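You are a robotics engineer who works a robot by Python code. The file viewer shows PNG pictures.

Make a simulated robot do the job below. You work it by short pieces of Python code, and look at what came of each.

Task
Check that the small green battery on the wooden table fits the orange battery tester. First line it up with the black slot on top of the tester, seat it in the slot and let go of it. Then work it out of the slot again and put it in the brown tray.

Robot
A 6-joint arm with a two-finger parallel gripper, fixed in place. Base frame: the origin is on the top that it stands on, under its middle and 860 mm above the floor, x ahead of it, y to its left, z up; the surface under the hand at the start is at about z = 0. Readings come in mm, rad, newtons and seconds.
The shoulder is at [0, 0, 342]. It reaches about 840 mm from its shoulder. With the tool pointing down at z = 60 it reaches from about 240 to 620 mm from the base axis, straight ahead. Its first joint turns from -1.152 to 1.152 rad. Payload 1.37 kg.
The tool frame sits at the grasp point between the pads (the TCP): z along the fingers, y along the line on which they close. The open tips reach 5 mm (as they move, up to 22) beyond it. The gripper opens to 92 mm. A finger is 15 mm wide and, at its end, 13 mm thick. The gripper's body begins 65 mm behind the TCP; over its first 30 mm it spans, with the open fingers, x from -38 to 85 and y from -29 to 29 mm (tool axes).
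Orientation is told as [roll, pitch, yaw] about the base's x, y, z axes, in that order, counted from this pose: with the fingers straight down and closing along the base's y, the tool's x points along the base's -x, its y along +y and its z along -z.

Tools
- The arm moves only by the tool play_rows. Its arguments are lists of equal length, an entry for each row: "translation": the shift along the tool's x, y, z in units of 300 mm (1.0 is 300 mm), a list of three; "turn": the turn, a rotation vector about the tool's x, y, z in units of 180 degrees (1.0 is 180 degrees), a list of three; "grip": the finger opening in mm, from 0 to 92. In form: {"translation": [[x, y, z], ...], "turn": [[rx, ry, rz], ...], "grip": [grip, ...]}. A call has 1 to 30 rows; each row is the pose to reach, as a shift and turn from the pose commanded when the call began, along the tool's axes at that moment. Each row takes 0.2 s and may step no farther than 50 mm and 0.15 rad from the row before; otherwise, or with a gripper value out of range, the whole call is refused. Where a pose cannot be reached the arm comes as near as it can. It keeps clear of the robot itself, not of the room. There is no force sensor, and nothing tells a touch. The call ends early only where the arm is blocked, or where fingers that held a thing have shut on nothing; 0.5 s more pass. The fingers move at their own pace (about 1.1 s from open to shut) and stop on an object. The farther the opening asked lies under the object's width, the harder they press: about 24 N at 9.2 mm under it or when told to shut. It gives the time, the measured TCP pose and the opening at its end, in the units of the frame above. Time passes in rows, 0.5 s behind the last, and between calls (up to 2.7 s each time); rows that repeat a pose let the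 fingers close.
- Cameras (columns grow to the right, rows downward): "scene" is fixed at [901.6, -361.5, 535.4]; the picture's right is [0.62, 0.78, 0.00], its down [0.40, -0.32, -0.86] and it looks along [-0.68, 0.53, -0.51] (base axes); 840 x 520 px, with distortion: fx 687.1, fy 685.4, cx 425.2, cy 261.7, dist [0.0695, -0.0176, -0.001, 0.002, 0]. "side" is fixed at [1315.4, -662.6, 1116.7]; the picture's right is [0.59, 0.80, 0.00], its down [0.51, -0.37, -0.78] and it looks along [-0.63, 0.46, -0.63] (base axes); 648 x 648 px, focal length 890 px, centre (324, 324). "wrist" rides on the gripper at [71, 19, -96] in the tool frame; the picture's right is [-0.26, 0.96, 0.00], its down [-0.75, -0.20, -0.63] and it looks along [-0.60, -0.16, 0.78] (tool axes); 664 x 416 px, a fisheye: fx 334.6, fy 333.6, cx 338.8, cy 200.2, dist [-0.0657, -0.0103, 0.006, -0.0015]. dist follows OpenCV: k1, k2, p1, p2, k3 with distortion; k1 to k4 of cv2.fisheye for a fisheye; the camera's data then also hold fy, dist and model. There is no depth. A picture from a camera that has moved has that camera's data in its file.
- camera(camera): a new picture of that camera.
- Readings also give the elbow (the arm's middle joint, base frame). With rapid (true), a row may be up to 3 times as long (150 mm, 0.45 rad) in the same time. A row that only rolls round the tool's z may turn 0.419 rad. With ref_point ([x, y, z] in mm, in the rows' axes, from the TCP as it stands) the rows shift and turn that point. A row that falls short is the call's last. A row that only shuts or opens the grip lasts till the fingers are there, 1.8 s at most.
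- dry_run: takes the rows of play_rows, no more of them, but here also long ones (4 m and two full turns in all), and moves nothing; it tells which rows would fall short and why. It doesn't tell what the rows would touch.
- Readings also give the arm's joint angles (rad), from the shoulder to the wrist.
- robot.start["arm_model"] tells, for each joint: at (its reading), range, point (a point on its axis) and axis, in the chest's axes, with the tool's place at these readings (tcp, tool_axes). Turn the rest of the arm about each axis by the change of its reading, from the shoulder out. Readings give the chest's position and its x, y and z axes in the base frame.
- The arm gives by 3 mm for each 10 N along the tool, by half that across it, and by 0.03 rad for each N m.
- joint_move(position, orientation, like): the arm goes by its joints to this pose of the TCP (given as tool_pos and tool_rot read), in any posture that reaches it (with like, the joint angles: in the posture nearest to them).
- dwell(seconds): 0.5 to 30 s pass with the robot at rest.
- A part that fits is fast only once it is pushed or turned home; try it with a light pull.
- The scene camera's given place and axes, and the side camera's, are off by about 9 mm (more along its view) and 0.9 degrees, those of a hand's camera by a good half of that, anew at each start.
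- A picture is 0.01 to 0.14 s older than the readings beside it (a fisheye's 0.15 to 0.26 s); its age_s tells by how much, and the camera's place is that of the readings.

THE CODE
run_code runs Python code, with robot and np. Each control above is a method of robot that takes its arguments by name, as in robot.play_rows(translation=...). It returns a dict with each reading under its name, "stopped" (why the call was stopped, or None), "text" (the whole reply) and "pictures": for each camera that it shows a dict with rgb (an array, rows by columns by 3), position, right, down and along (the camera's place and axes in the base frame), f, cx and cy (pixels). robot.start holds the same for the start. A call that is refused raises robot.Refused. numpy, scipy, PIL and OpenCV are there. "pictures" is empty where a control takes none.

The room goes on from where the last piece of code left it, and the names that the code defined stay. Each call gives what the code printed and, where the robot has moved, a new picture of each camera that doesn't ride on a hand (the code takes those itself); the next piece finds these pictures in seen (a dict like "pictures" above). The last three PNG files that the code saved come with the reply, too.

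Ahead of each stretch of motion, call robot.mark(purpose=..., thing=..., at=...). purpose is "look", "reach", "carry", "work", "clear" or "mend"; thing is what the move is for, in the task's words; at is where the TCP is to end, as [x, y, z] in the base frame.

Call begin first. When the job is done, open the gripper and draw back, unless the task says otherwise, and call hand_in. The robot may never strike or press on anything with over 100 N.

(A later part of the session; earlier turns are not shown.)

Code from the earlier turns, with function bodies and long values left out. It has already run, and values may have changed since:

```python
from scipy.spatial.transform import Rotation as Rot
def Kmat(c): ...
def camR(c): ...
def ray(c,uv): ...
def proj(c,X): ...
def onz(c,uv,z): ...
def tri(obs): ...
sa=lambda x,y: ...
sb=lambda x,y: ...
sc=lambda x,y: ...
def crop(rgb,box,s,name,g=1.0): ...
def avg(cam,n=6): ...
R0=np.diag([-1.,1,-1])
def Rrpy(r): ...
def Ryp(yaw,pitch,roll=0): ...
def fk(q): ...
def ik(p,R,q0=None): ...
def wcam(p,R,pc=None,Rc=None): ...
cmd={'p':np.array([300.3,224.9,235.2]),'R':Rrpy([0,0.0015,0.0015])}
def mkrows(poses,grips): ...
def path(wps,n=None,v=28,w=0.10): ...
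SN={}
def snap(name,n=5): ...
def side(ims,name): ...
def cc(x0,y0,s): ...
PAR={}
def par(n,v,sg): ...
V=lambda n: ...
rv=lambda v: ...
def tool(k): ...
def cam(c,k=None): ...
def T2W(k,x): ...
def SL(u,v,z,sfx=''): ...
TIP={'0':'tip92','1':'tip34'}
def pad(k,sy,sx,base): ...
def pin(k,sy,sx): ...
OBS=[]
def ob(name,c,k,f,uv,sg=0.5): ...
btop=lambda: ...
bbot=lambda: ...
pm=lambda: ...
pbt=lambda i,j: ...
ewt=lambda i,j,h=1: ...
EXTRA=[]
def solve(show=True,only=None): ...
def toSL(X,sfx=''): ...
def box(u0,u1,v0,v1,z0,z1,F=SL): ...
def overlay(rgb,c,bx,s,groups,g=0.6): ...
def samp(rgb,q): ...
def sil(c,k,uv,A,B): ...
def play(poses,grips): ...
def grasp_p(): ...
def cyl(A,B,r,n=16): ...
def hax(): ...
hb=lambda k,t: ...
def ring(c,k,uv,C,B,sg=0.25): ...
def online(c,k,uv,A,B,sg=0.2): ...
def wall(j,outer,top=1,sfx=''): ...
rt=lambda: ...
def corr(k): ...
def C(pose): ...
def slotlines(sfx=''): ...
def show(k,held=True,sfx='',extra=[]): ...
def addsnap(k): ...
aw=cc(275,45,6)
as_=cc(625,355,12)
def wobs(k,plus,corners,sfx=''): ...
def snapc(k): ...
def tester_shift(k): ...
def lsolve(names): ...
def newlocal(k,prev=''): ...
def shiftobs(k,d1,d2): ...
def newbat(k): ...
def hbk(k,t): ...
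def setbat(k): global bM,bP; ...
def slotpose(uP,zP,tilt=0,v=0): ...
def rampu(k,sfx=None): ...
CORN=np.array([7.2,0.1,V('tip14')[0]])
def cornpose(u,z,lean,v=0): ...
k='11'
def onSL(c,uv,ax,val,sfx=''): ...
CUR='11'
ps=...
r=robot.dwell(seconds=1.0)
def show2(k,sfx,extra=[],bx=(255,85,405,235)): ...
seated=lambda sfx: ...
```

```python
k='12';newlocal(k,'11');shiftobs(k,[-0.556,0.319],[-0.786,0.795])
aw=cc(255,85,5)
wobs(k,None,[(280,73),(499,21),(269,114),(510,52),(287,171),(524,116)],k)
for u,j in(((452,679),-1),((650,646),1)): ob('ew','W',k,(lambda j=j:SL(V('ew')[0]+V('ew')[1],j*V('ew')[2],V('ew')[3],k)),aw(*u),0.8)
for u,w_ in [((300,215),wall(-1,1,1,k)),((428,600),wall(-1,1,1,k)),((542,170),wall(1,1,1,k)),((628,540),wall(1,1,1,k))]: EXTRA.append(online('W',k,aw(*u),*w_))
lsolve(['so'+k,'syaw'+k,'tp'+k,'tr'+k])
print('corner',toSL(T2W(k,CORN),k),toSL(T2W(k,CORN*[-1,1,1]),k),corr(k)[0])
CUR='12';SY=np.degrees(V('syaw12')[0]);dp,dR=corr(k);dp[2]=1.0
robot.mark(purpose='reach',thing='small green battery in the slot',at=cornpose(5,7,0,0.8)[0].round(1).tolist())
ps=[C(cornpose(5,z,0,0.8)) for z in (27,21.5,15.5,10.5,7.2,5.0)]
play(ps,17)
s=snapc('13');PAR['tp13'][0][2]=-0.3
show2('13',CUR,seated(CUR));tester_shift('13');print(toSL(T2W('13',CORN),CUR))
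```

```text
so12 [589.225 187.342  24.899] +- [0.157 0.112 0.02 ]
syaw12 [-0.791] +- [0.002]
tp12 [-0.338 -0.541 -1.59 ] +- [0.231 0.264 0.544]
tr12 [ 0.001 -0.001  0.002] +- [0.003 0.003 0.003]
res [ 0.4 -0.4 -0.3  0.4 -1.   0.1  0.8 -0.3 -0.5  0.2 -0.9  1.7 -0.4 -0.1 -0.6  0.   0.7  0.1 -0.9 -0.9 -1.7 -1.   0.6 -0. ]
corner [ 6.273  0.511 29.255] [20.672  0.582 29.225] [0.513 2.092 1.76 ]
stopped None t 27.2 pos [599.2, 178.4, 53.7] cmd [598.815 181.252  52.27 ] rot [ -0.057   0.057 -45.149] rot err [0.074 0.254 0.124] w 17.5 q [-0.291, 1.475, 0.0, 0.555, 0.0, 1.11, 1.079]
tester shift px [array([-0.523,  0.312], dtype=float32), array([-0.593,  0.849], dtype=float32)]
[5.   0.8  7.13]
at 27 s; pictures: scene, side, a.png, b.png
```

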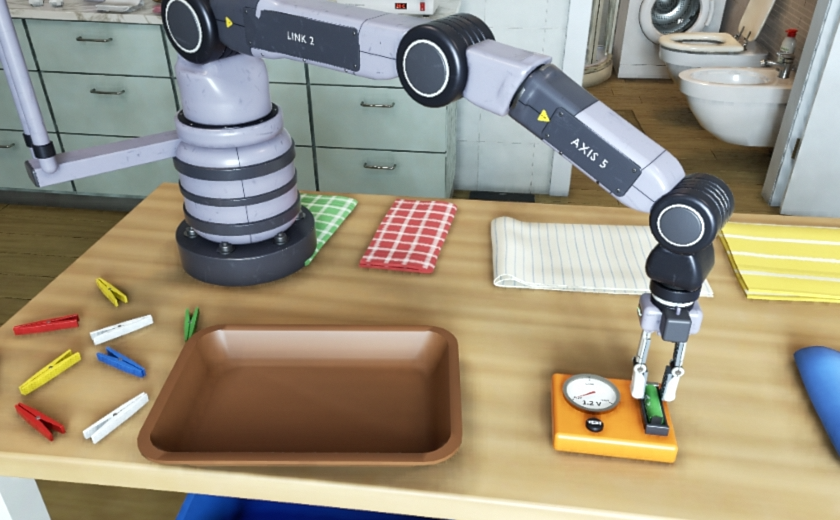

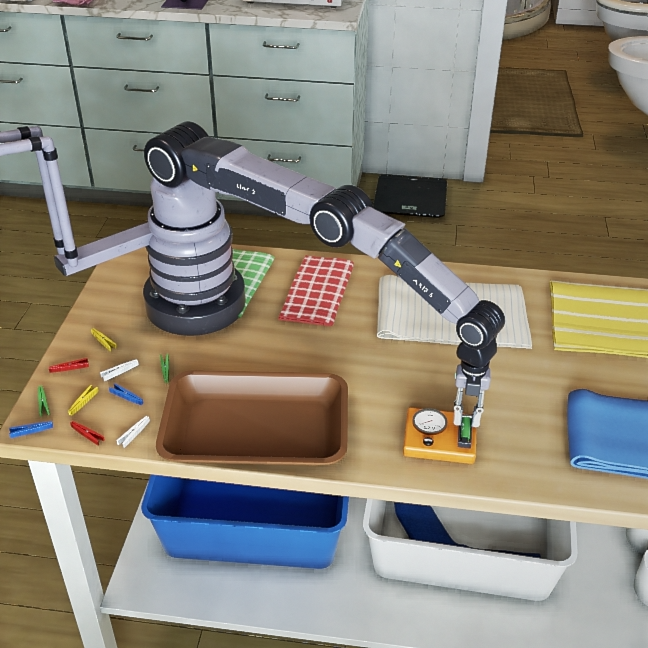

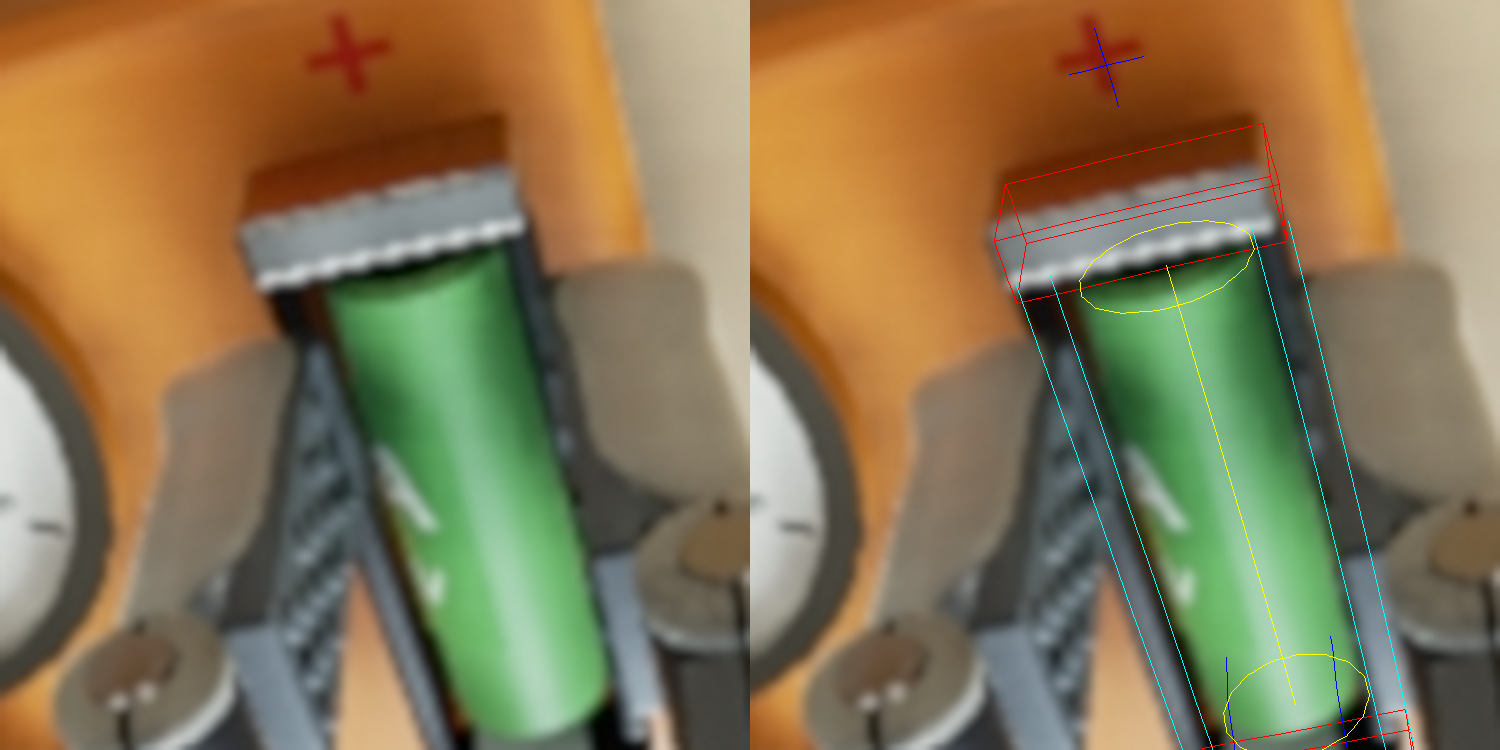

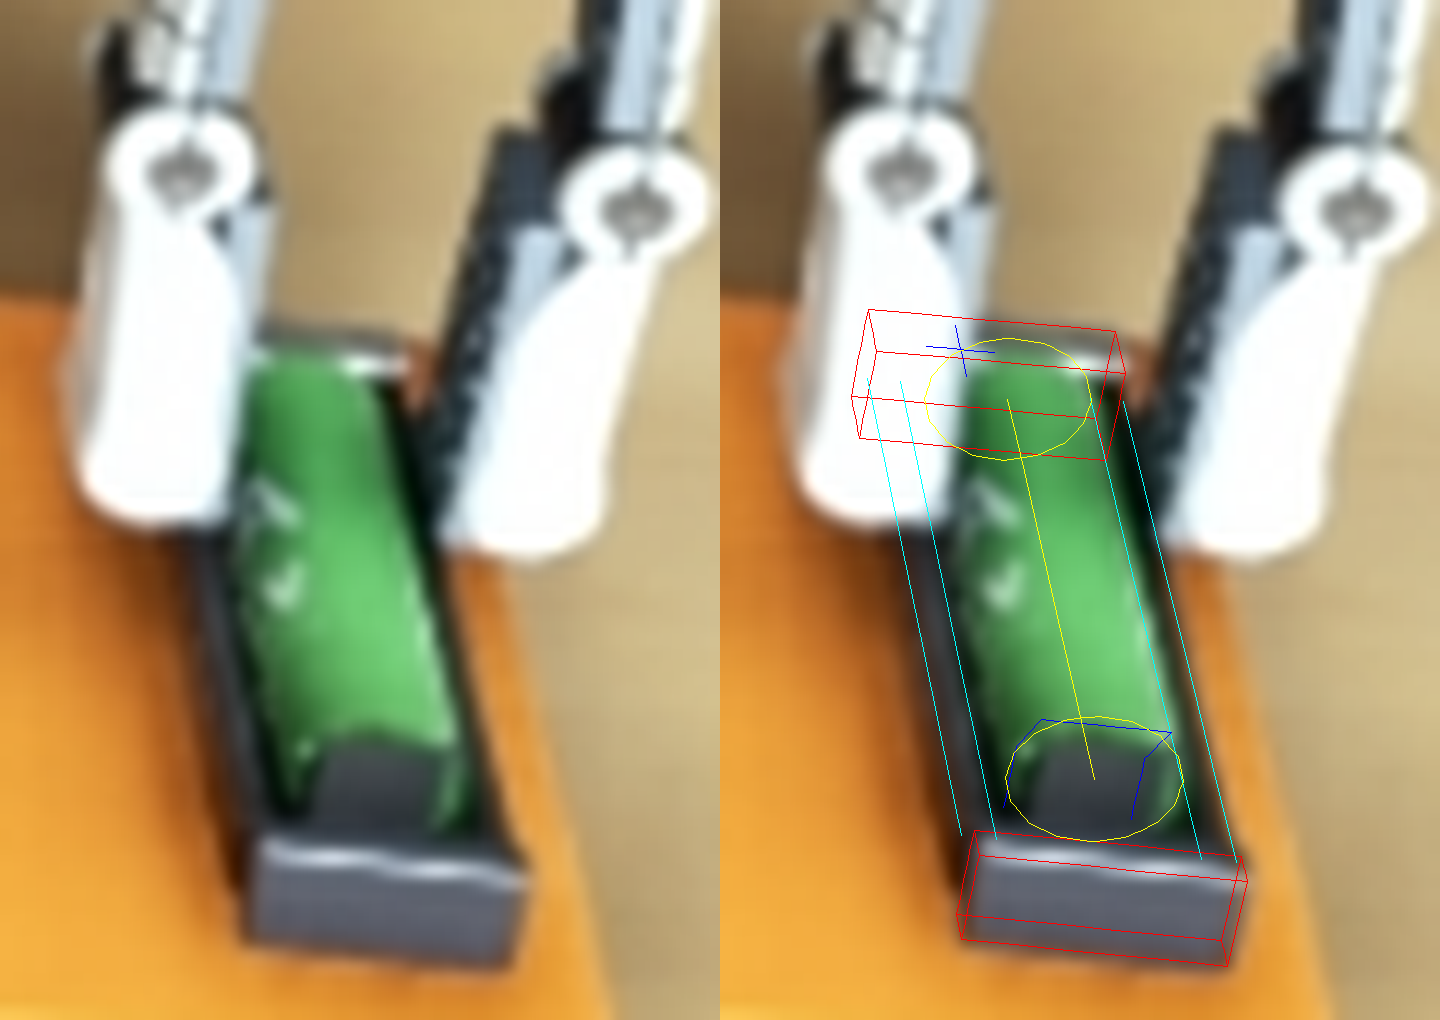

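```python
k='13';newlocal(k,'12');shiftobs(k,[-0.523,0.312],[-0.593,0.849])
wobs(k,(347,55),[(249,177),(505,112),(236,229),(516,160),(260,294),(530,229)],k)
ob('f','S',k,pin(k,-1,-1),as_(182,170),0.3);ob('f','S',k,pin(k,1,-1),as_(636,208),0.3)
EXTRA.append(online('W',k,aw(410,730),*wall(-1,1,1,k)))
lsolve(['so'+k,'syaw'+k,'tp'+k,'tr'+k])
print('corner',toSL(T2W(k,CORN),k),toSL(T2W(k,CORN*[-1,1,1]),k),corr(k)[0])
play([(cmd['p'],cmd['R'])],0)
s=snapc('14');p13,R13=tool('13');PAR['tp14'][0]=p13-s['p'];PAR['tr14'][0]=Rot.from_matrix(R13@s['R'].T).as_rotvec()
show2('14','13',seated('13'));tester_shift('14')
```

```text
so13 [589.249 187.39   24.899] +- [0.147 0.111 0.02 ]
syaw13 [-0.79] +- [0.002]
tp13 [0.011 0.846 0.884] +- [0.146 0.143 0.237]
tr13 [ 0.001 -0.002  0.002] +- [0.003 0.003 0.003]
res [ 1.   0.  -1.  -0.2  0.6  0.4 -0.3 -0.9 -0.4  0.3  0.   0.  -1.7  1.4 -0.5 -0.7 -0.9  0.3 -0.   0.7 -0.2  0.6 -4.5]
corner [5.591 1.429 8.316] [19.991  1.487  8.312] [-0.396  2.006 -2.314]
stopped None t 28.3 pos [600.7, 180.5, 58.4] cmd [598.815 181.252  52.27 ] rot [  0.401  -0.172 -45.55 ] rot err [ 0.233 -0.234 -0.276] w 0.2 q [-0.291, 1.464, 0.0, 0.565, 0.0, 1.105, 1.086]
tester shift px [array([0.887, 0.517], dtype=float32), array([0.751, 1.102], dtype=float32)]
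at 28 s; pictures: scene, side, a.png, b.png
```

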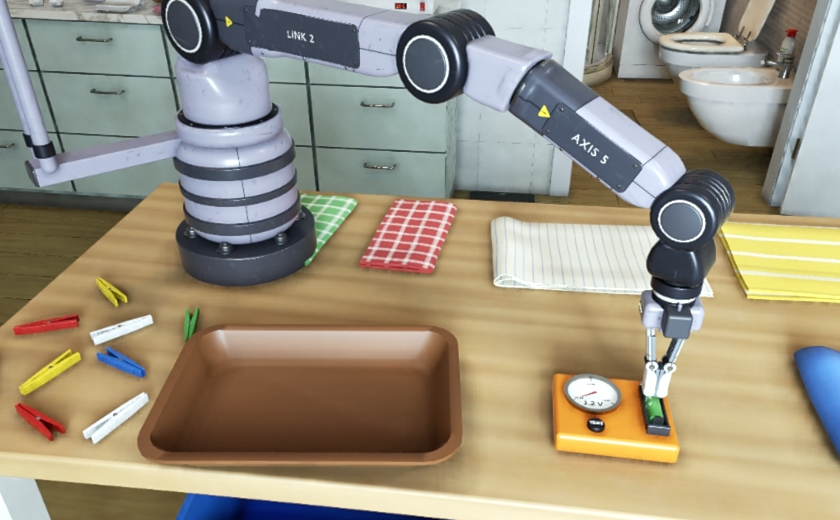

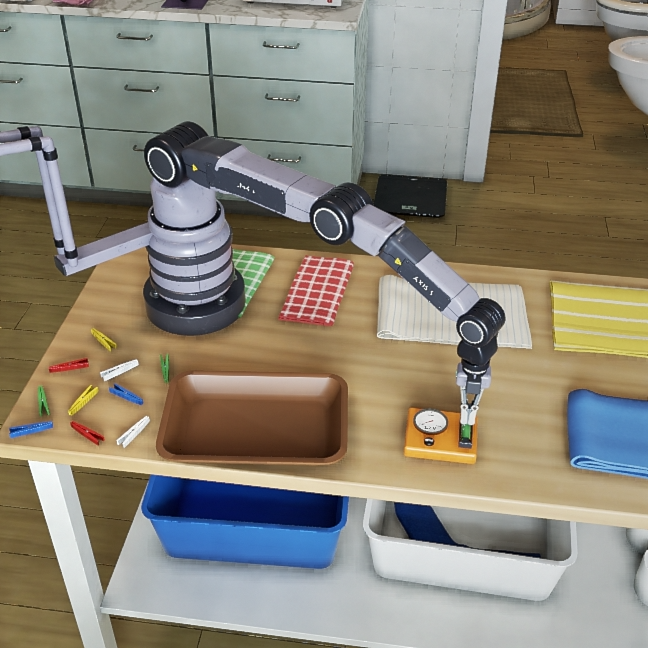

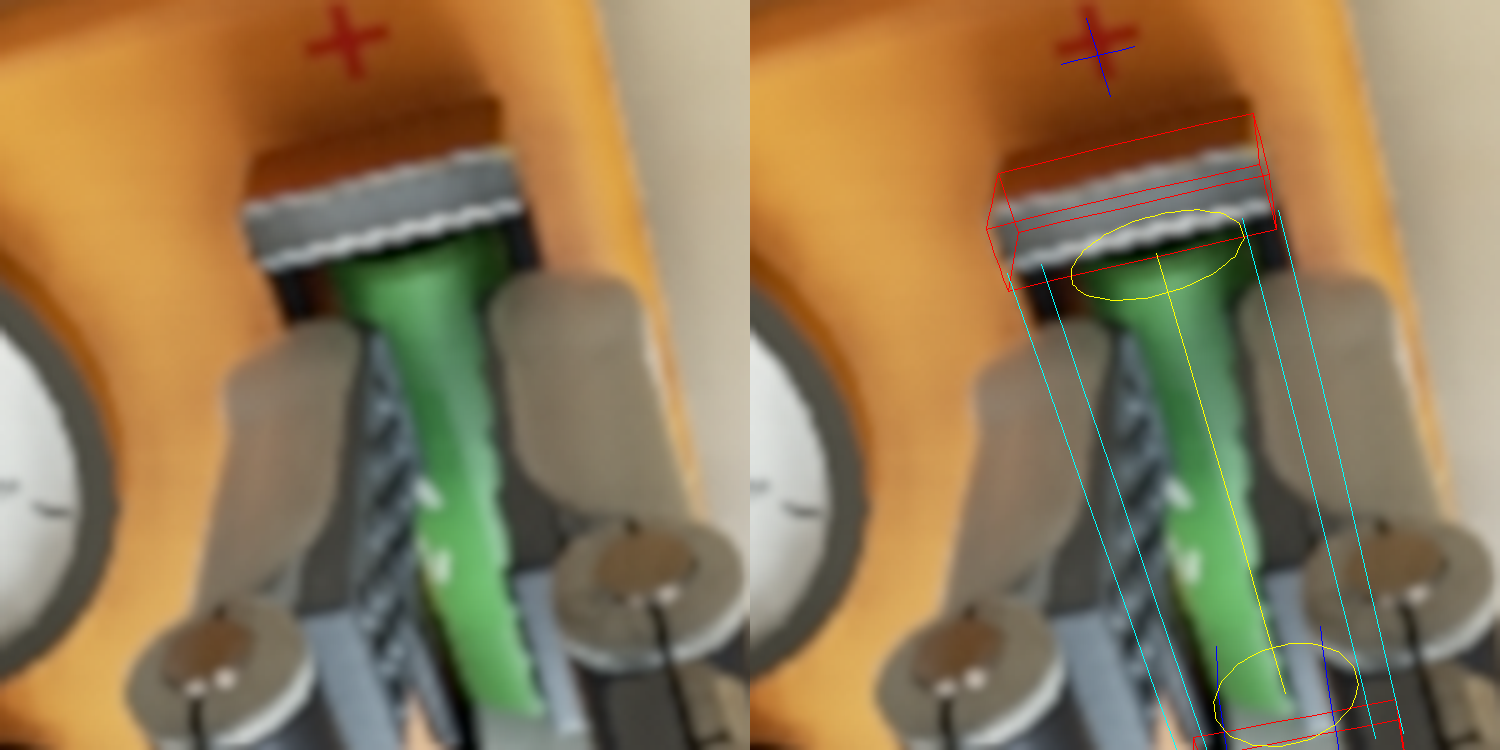

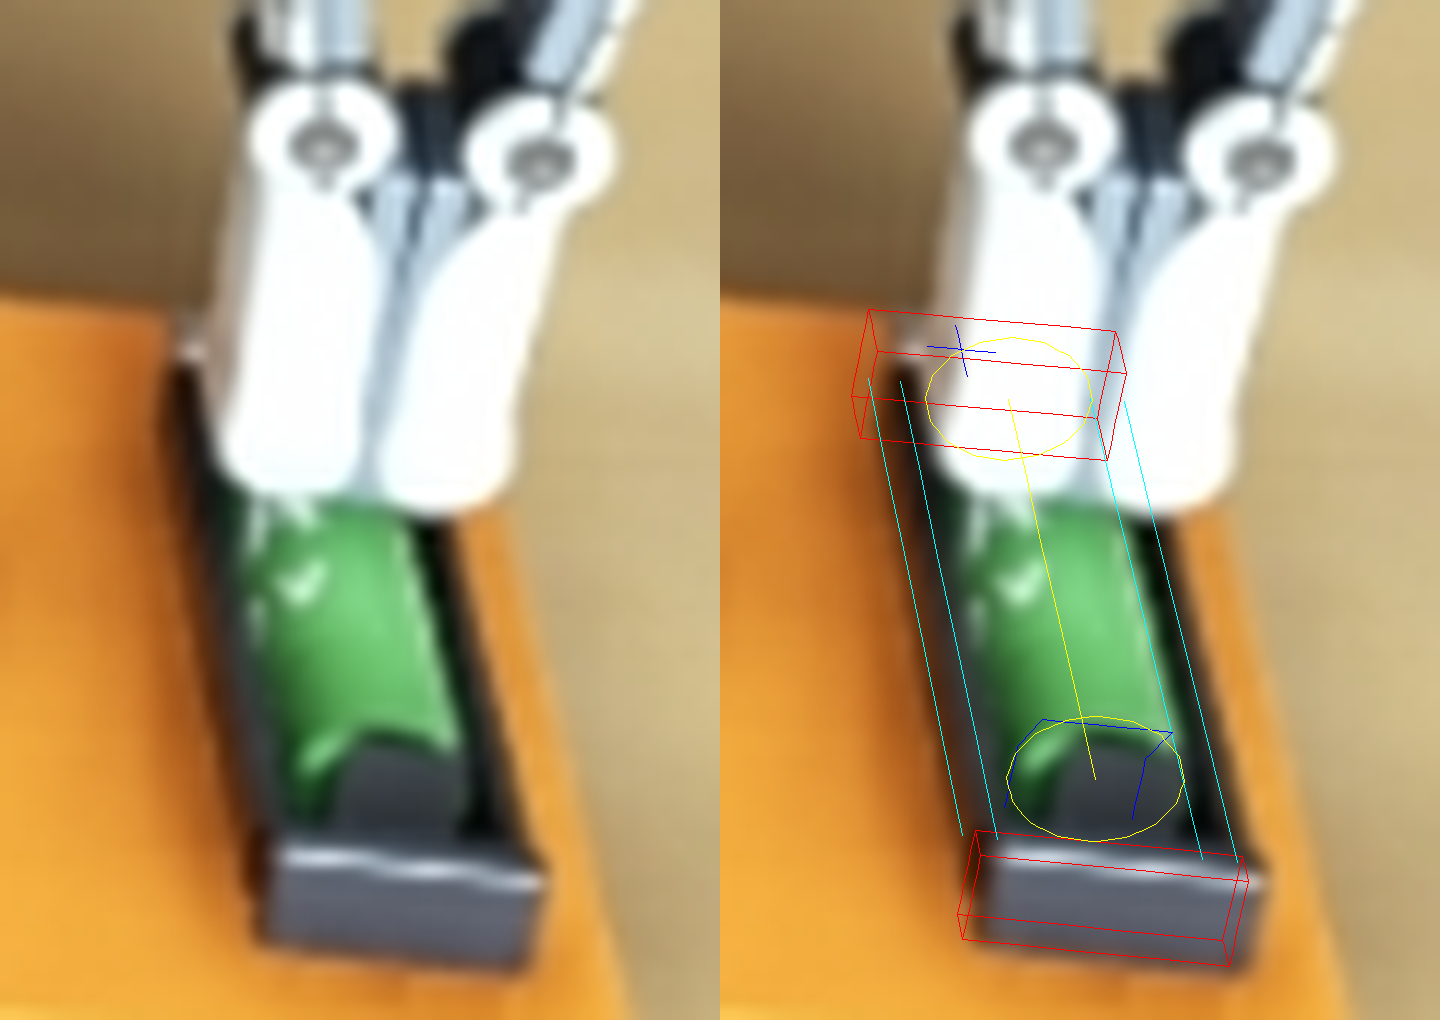

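```python
print(cmd['r']['text'],SN['14']['W']['age_s'],SN['14']['S']['age_s'])
k='14';newlocal(k,'13');shiftobs(k,[0.887,0.517],[0.751,1.102])
par('tp14',[0,0,0],2);par('tr14',[0,0,0],0.003);par('g14',6,5)
wobs(k,(346,41),[(255,159),(500,96),(240,209),(512,142),(265,272),(526,208)],k)
ping=lambda k,sy,sx:(lambda:T2W(k,[sx*V('pin')[0],sy*(V('g14')[0]/2+V('pin')[1]),V('tip14')[0]+V('ext')[0]-V('pin')[2]]))
par('ext',0,1)
ob('f','W',k,ping(k,-1,1),aw(208,655),0.7);ob('f','W',k,ping(k,1,1),aw(645,565),0.7)
ob('bt','W',k,lambda:SL(49.6,-0.9,14.2,k),aw(520,713),3)
lsolve(['so'+k,'syaw'+k,'tp'+k,'tr'+k,'g14','ext']);print('wrist: corner',toSL(T2W(k,CORN),k))
OBS.clear();shiftobs(k,[0.887,0.517],[0.751,1.102])
ob('f','S',k,pin(k,-1,-1),as_(324,146),0.3);ob('f','S',k,pin(k,1,-1),as_(540,161),0.3)
u14=toSL(T2W(k,CORN),k)[0];EXTRA.append(lambda:(toSL(T2W(k,CORN),k)[0]-u14)/0.2)
lsolve(['so'+k,'syaw'+k,'tp'+k,'tr'+k]);print('scene: corner',toSL(T2W(k,CORN),k))
for j in ['9','11','12','13','14']:
    p_,R_=fk(SN[j]['q']);print(j,'fk',p_,'read',SN[j]['p'],'fit',tool(j)[0],'cmd',SN[j]['cp'])
side([crop(SN[j]['D']['rgb'],(450,405,486,452),13,None,1.0) for j in ['11','13','14']],'a.png')
side([crop(SN[j]['S']['rgb'],(627,380,681,422),13,None,2.0) for j in ['13','14']],'b.png')
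side([crop(SN['12']['S']['rgb'],(624,355,690,395),12,None,2.0),crop(SN['1']['S']['rgb'],(550,315,585,350),14,None,2.0)],'c.png')
```

```text
time_s: 28.3
tool_pos: [600.7, 180.5, 58.4]
tool_rot: [0.007, -0.003, -0.795]
gripper_width: 0.2
joint angles: [-0.291, 1.464, 0.0, 0.565, 0.0, 1.105, 1.086]
elbow: [344.9, 103.8, 347.7]
joints allow a turn about the tool's z of: [1.92, -4.014]
chest position: [-0.3, 0.1, 341.9]
chest axes: [[1.0, 0.0, 0.0002], [0.0, 1.0, 0.0001], [-0.0002, -0.0001, 1.0]] 0.216 0.029
so14 [590.293 188.224  24.899] +- [0.168 0.112 0.02 ]
syaw14 [-0.79] +- [0.002]
tp14 [-0.749 -0.615 -0.15 ] +- [0.275 0.379 0.903]
tr14 [ 0.    -0.    -0.001] +- [0.003 0.003 0.003]
g14 [7.555] +- [0.308]
ext [-0.251] +- [0.228]
res [ 0.   0.2  0.  -0.2  1.3 -0.2 -1.  -0.4  0.1 -0.2  0.3  0.4 -1.3  0.7 -0.6 -0.2 -0.4 -0.  -0.3 -0.3 -0.2  0.2  0.3  0.4]
wrist: corner [ 5.587  1.294 11.96 ]
so14 [590.319 188.235  24.899] +- [0.172 0.113 0.02 ]
syaw14 [-0.79] +- [0.003]
tp14 [-0.39  -0.255  0.401] +- [0.431 0.465 0.369]
tr14 [ 0. -0.  0.] +- [0.003 0.003 0.003]
res [ 0.1  0.1 -0.1 -0.1 -3.6 -0.6  3.7  0.7 -0.1]
scene: corner [ 5.575  1.761 12.51 ]
9 fk [599.354 179.332  54.073] read [600.6 178.5  54.8] fit [599.804 177.544  54.159] cmd [599.936 179.422  53.13 ]
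11 fk [615.474 161.195  58.88 ] read [615.7 161.8  60.1] fit [615.448 160.984  59.674] cmd [615.848 162.708  58.834]
12 fk [599.005 178.778  75.763] read [599.4 178.6  77.1] fit [599.062 178.059  75.51 ] cmd [599.575 180.151  77.27 ]
13 fk [599.63  179.618  54.491] read [599.2 178.4  53.7] fit [599.211 179.246  54.584] cmd [598.815 181.252  52.27 ]
14 fk [600.776 179.961  58.719] read [600.7 180.5  58.4] fit [600.31  180.245  58.801] cmd [598.815 181.252  52.27 ]
at 28 s; pictures: a.png, b.png, c.png
```

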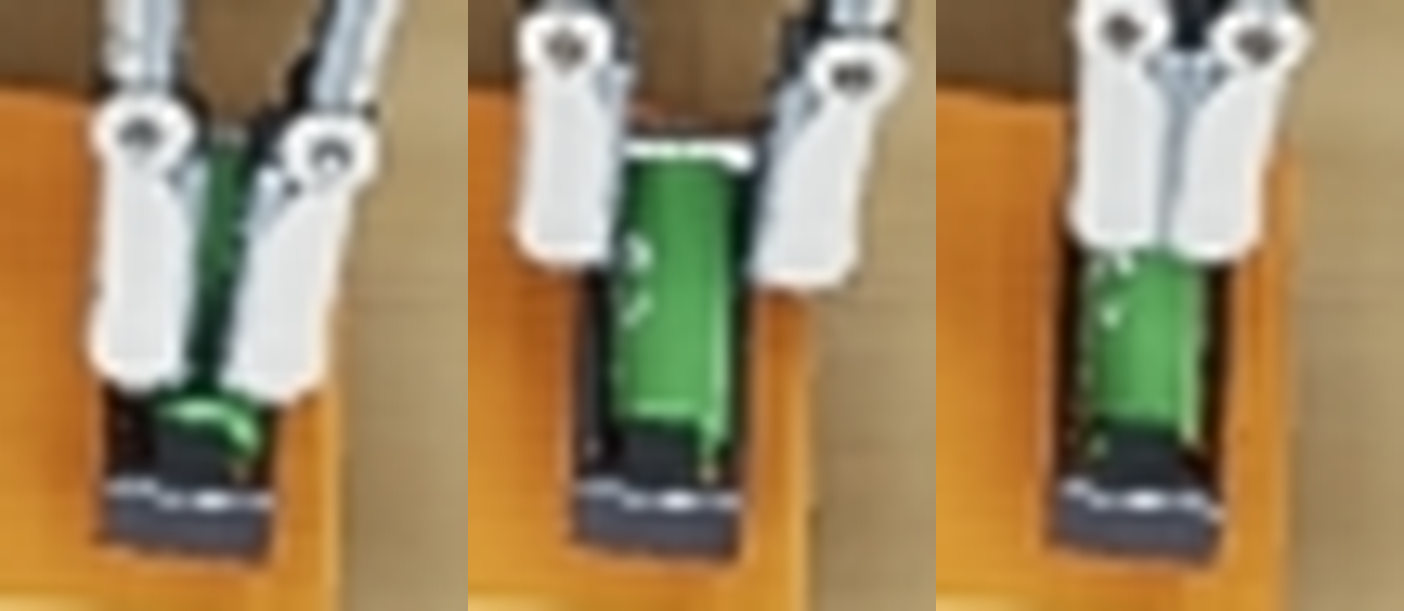

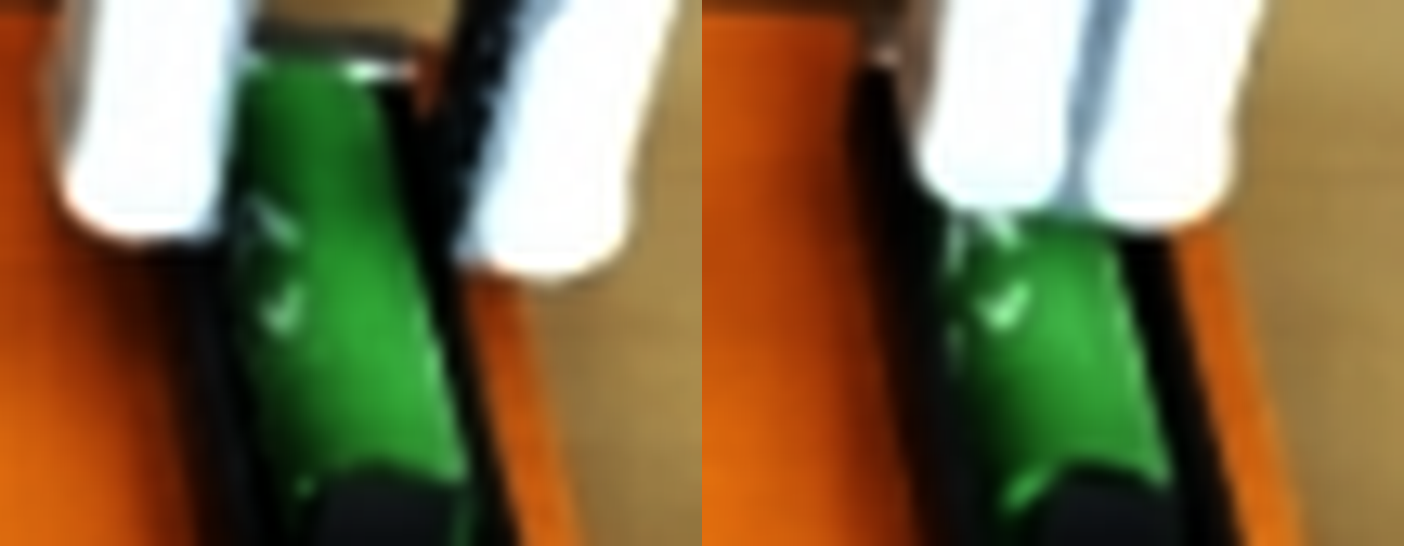

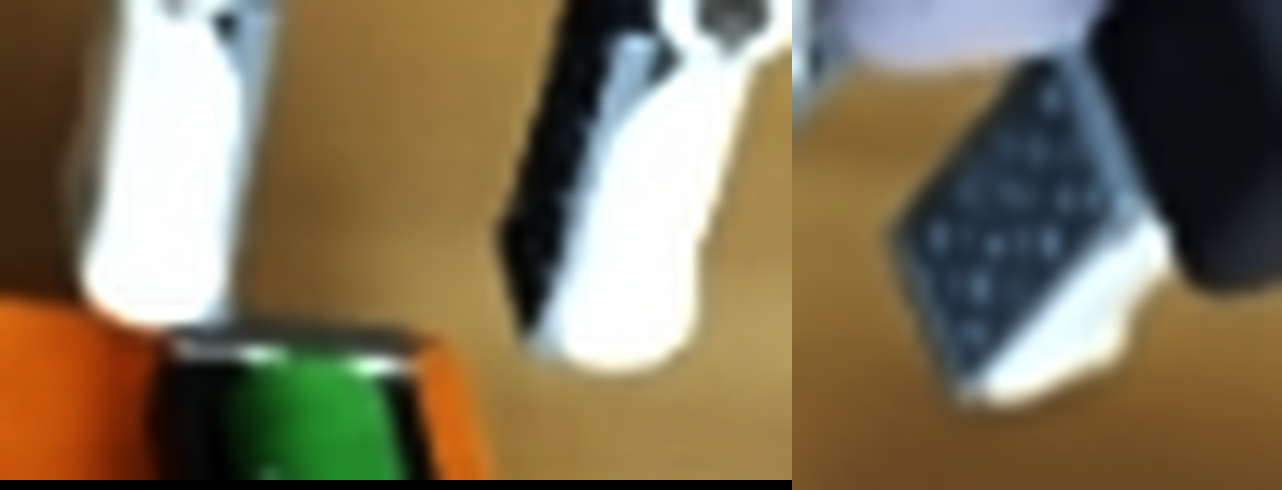

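```python
CUR='14';SY=np.degrees(V('syaw14')[0])
def tipz(g): return 21.4-56.92+np.sqrt(57**2-(g/2-4)**2)
def Rend(rho,gam): return Rot.from_euler('ZXY',[SY+90,rho,-gam],degrees=True).as_matrix()@R0
VB=-0.9;GC=61.8;XC=3.0;TZ=tipz(GC)
def endpose(zA,rho,gam,uA=63.0):
    R=Rend(rho,gam);return SL(uA,VB,zA,CUR)-R@np.array([XC,-GC/2,TZ]),R
q0=np.array(SN['14']['q']);q0[6]=-0.5
for a in [(15,5,7),(5,5,6),(5,5,5),(5,9,9),(5,13,12),(5,18,15)]:
    p_,R_=endpose(*a);print(a,ik(p_,R_,q0),toSL(p_+R_@[XC,GC/2,TZ],CUR))
dp=np.array([0.5,1.8,1.1])
ph,Rh=C(endpose(14,5,6.5))
up=[C(cornpose(5,z,0,0.2)) for z in (11,19)]
p0,R0_=up[-1];rvv=Rot.from_matrix(R0_.T@Rh).as_rotvec()
ps=list(up);n=13
for i in range(1,n+1):
    t=i/n;t=0.7*t+0.3*(3*t*t-2*t**3)
    ps.append((p0+(ph-p0)*t+[0,0,11*np.sin(np.pi*t)],R0_@rv(rvv*t)))
gr=[0,0]+[0,20,40]+[69]*(n-3)
for (p_,R_),g in zip(ps,gr): print(toSL(p_-dp+R_@[0,g/2,tipz(g)],CUR),toSL(p_-dp+R_@[0,-g/2,tipz(g)],CUR))
print(robot.dry_run(**mkrows(ps,gr))['text'])
```

```text
(15, 5, 7) (array([-0.22 ,  1.462,  0.   ,  0.583,  0.16 ,  1.045, -0.633]), np.float64(2.929550595254645e-13)) [ 1.435 -0.9   20.386]
(5, 5, 6) (array([-0.223,  1.512,  0.   ,  0.5  ,  0.146,  1.09 , -0.618]), np.float64(2.0340392388002074e-13)) [ 1.435 -0.9   10.386]
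(5, 5, 5) (array([-0.226,  1.542,  0.   ,  0.43 ,  0.132,  1.144, -0.604]), np.float64(1.1803989490010897e-13)) [ 1.435 -0.9   10.386]
(5, 9, 9) (array([-0.194,  1.504,  0.   ,  0.523,  0.246,  1.082, -0.687]), np.float64(2.9594179539087226e-13)) [ 1.961 -0.9   14.668]
(5, 13, 12) (array([-0.166,  1.504,  0.   ,  0.532,  0.346,  1.086, -0.75 ]), np.float64(6.877855059387574e-13)) [ 2.784 -0.9   18.902]
(5, 18, 15) (array([-0.133,  1.531,  0.   ,  0.486,  0.449,  1.137, -0.8  ]), np.float64(1.3479142753113694e-13)) [ 4.225 -0.9   24.097]
[12.265  0.126 11.032] [12.265  0.126 11.032]
[12.265  0.126 19.032] [12.265  0.126 19.032]
[13.537  0.344 20.541] [13.537  0.344 20.541]
[13.004 10.392 22.571] [16.958 -9.21  22.168]
[10.322 19.795 26.565] [ 22.778 -18.196  25.331]
[ 3.425 31.897 35.252] [ 33.021 -30.367  32.379]
[ 1.176 29.822 36.401] [ 38.775 -27.923  32.81 ]
[-0.81  27.139 36.795] [ 44.322 -24.881  32.551]
[-2.403 23.92  36.314] [ 49.47  -21.325  31.508]
[-3.508 20.284 34.961] [ 54.06  -17.39   29.708]
[-4.076 16.392 32.865] [ 57.987 -13.24   27.289]
[-4.116 12.422 30.252] [61.199 -9.062 24.474]
[-3.688  8.56  27.395] [63.704 -5.038 21.528]
[-2.904  4.978 24.57 ] [65.555 -1.341 18.703]
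[-1.912  1.83  22.011] [66.844  1.886 16.206]
every row is in reach
at 28 s; pictures: scene, side
```

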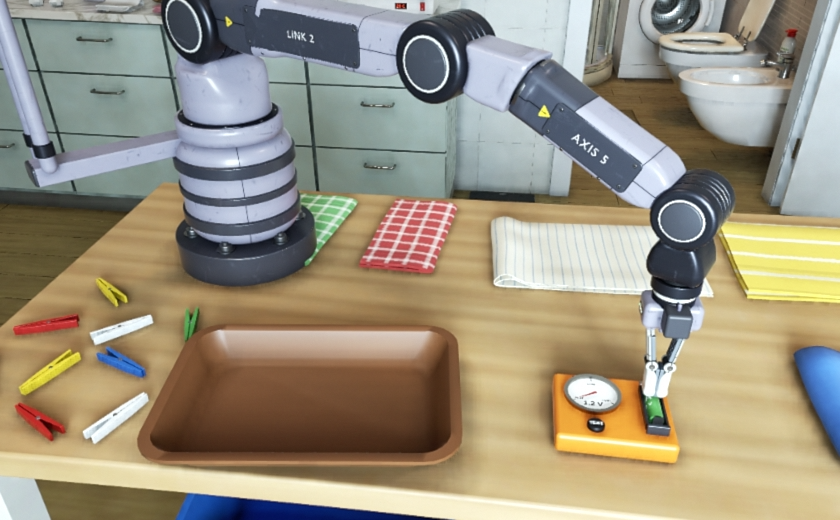

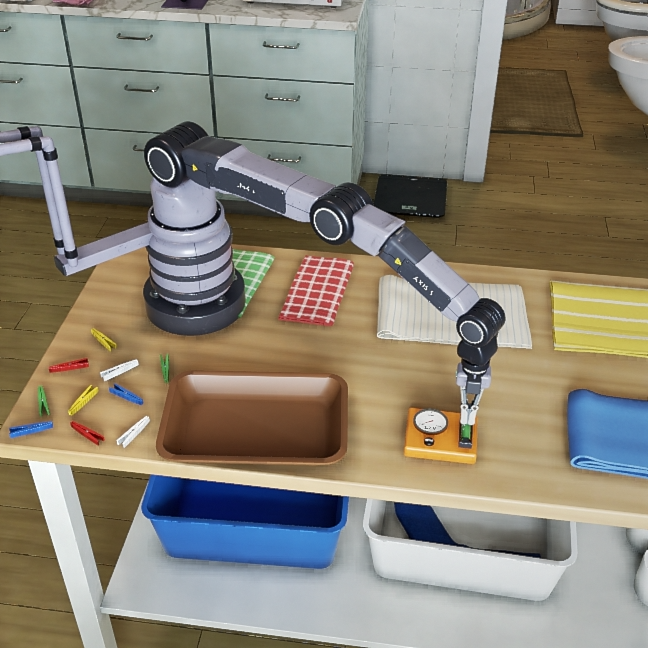

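```python
robot.mark(purpose='mend',thing='small green battery in the slot',at=endpose(5,5,5.5)[0].round(1).tolist())
play(ps,gr)
def snapc(k):
    s=snap(k);addsnap(k);TIP[k]='tip14'
    pf,Rf=fk(s['q']);print('fk',pf,'cmd-dp',s['cp']-dp)
    PAR['tp'+k][0]=pf+[0,-0.4,0.1]-s['p'];PAR['tr'+k][0]=Rot.from_matrix(dR.T@s['cR']@s['R'].T).as_rotvec()/2
    return s
s=snapc('15');tester_shift('15')
seated=lambda sfx:[('yellow',cyl(SL(1.3,VB,7.15,sfx),SL(49.7,VB,7.15,sfx),7.1))]
def padlines(k):
    g=SN[k]['g'];t=tipz(g)
    return [('lime',[[T2W(k,[x,sy*g/2,z]) for x,z in((7.2,t-20),(7.2,t),(-7.2,t),(-7.2,t-20))] for sy in(-1,1)])]
def show3(k,sfx,extra=[]):
    s=SN[k];G=slotlines(sfx)+extra+padlines(k);bx=(205,115,505,275)
    crop(s['W']['rgb'],bx,5,'a.png',0.8);overlay(s['W']['rgb'],cam('W',k),bx,5,G,0.8).save('b.png')
    side([crop(s['S']['rgb'],(625,340,690,445),10,None,1.0),crop(s['D']['rgb'],(445,385,490,455),15,None,1.0)],'c.png')
show3('15',CUR,seated(CUR))
```

```text
stopped stopped in row 3: the held thing left the tool; the commanded pose is now the measured one t 29.0 pos [600.9, 179.1, 66.5] cmd [614.702 166.506  57.613] rot [  0.     -0.115 -42.915] rot err [ -5.436   7.036 -87.255] w 0.2 q [-0.291, 1.447, 0.0, 0.576, -0.002, 1.117, 1.042]
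time_s: 29.0
tool_pos: [600.9, 179.1, 66.5]
tool_rot: [0.0, -0.002, -0.749]
gripper_width: 0.2
joint angles: [-0.291, 1.447, 0.0, 0.576, -0.002, 1.117, 1.042]
elbow: [343.7, 103.0, 355.8]
joints allow a turn about the tool's z of: [1.92, -4.014]
chest position: [-0.3, 0.1, 341.9]
chest axes: [[1.0, 0.0, 0.0], [0.0, 1.0, 0.0], [0.0, 0.0, 1.0]]
stopped in row 3: the held thing left the tool; the commanded pose is now the measured one
fk [600.136 179.404  66.424] cmd-dp [614.202 164.706  56.513]
tester shift px [array([0.698, 0.362], dtype=float32), array([0.408, 0.942], dtype=float32)]
at 29 s; pictures: scene, side, a.png, b.png, c.png
```

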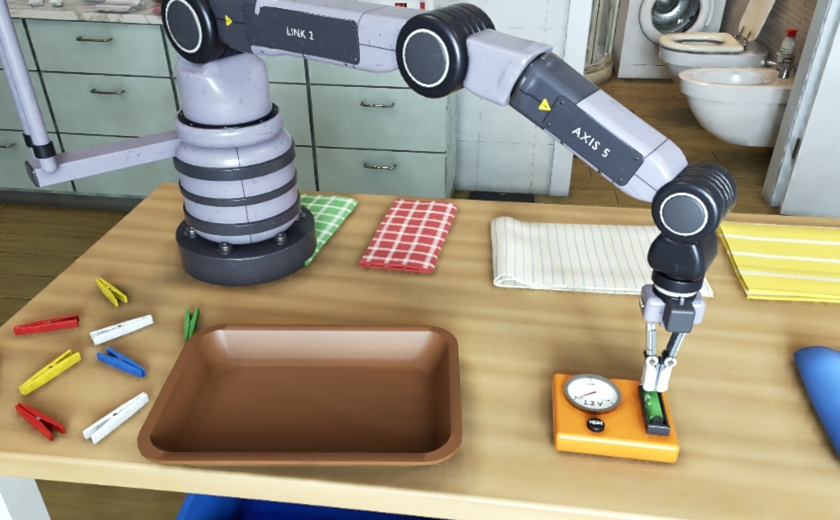

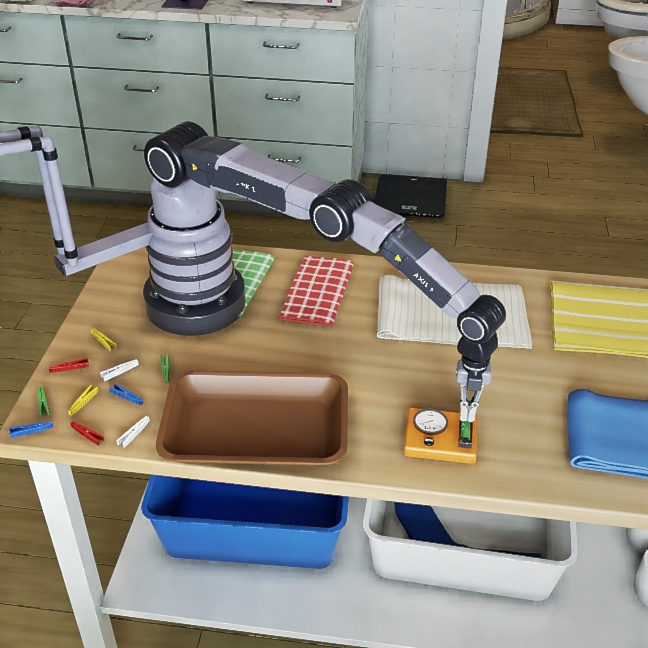

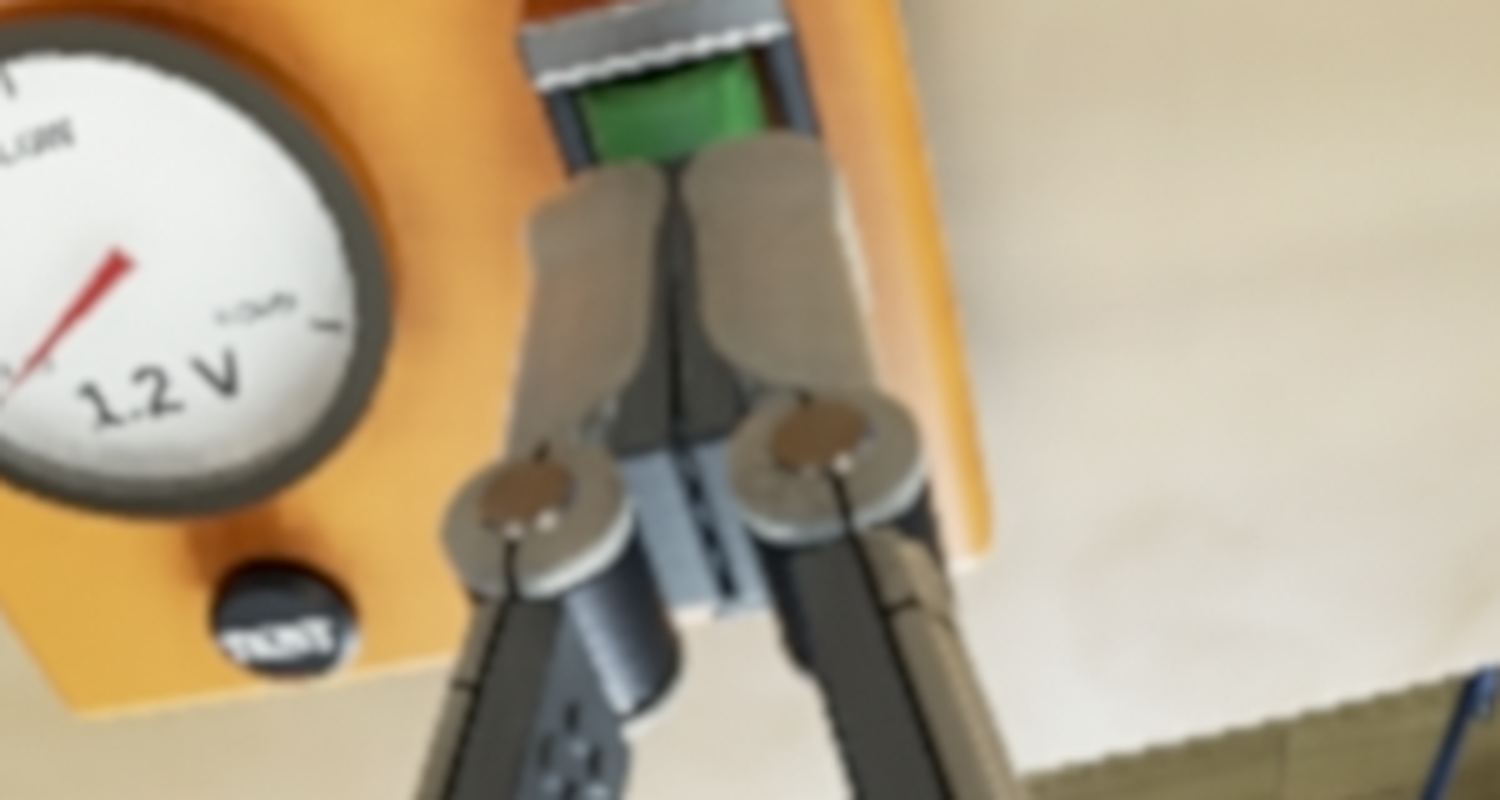

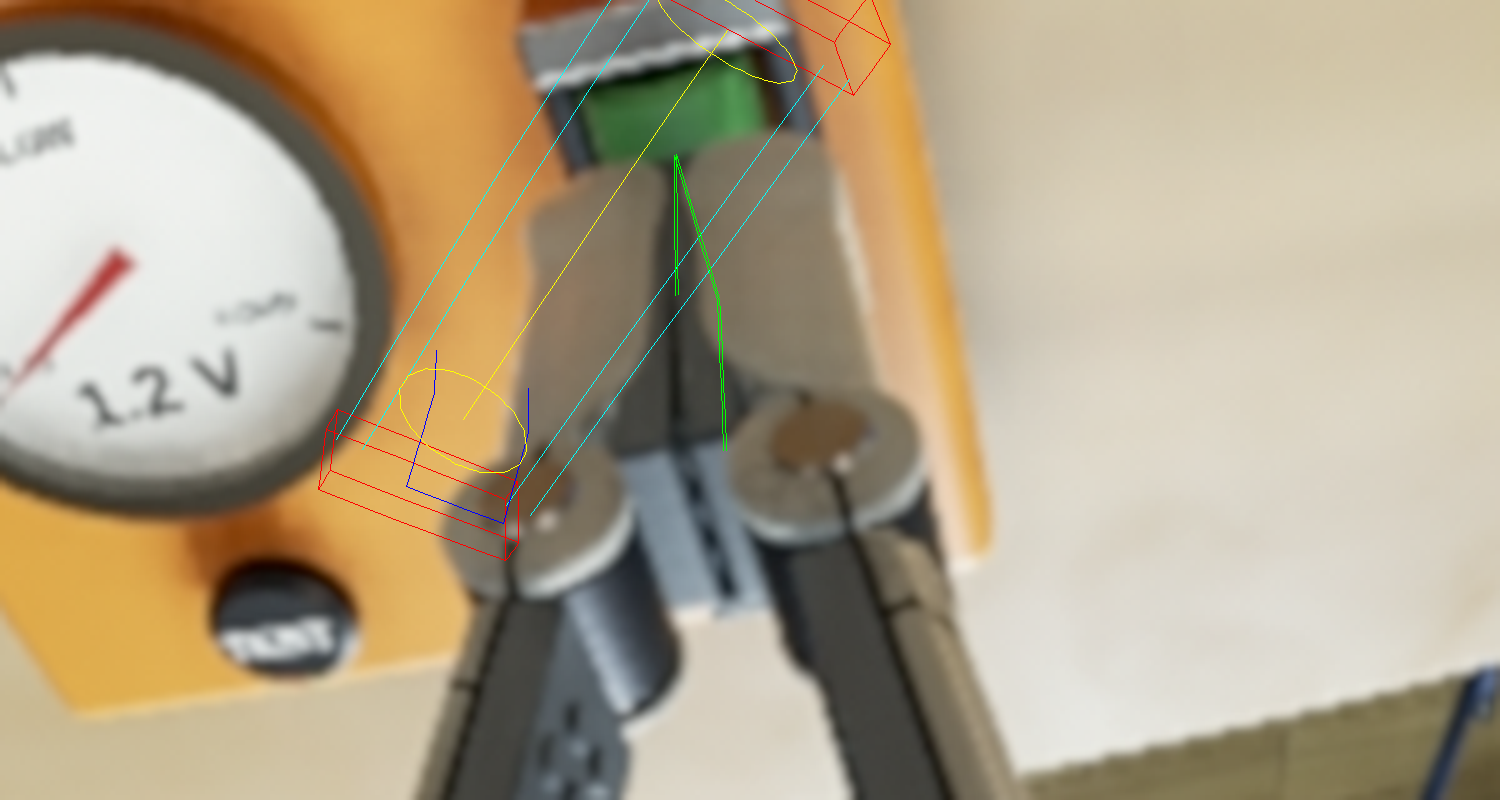

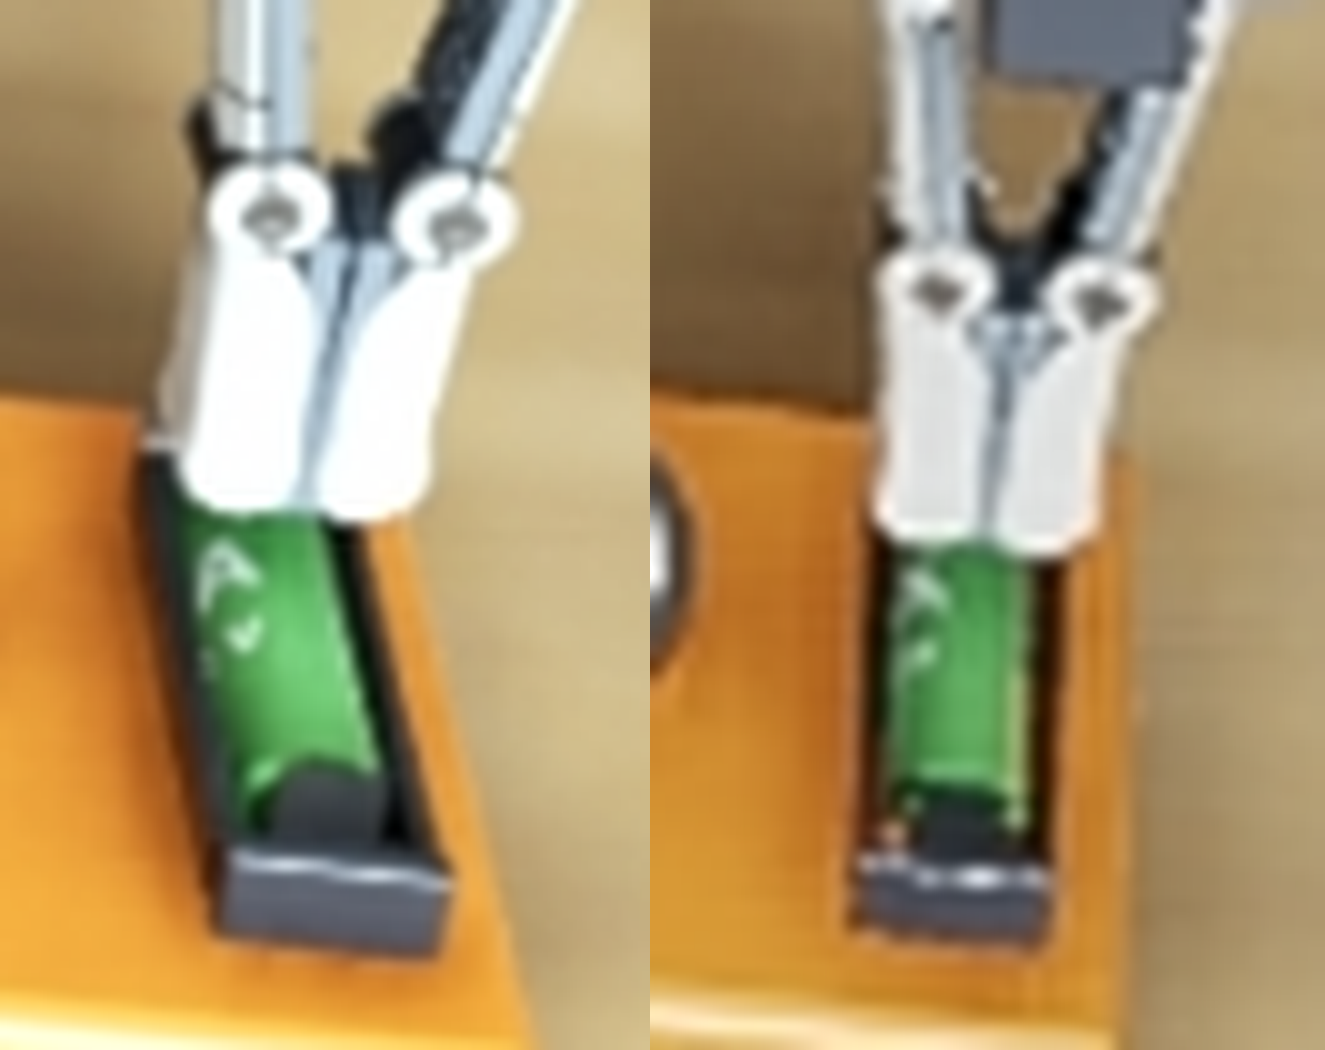

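```python
pf,Rf=fk(s['q']);Rf=Rot.from_matrix(Rf).as_matrix()
cmd['p']=pf+[0,-0.3,0.1];cmd['R']=Rot.from_matrix([Rf,s['R']]).mean().as_matrix()
dp=np.zeros(3);dR=np.eye(3)
ph,Rh=endpose(14,5,6.5)
p0,R0_=cmd['p'],cmd['R'];rvv=Rot.from_matrix(R0_.T@Rh).as_rotvec()
ps=[];n=13
for i in range(1,n+1):
    t=i/n;t=0.7*t+0.3*(3*t*t-2*t**3)
    ps.append((p0+(ph-p0)*t+[0,0,9*np.sin(np.pi*t)],R0_@rv(rvv*t)))
play(ps,[20,35,52]+[69]*(n-3))
s=snapc('16');tester_shift('16');show3('16',CUR,seated(CUR))
```

```text
stopped None t 32.0 pos [614.2, 165.4, 53.9] cmd [614.202 164.706  56.513] rot [ 5.329 -6.36  43.774] rot err [ 0.132  0.287 -0.347] w 69.0 q [-0.222, 1.482, 0.0, 0.543, 0.155, 1.073, -0.621]
fk [614.139 165.58   55.323] cmd-dp [614.202 164.706  56.513]
tester shift px [array([0.662, 0.42 ], dtype=float32), array([0.476, 1.284], dtype=float32)]
at 32 s; pictures: scene, side, a.png, b.png, c.png
```

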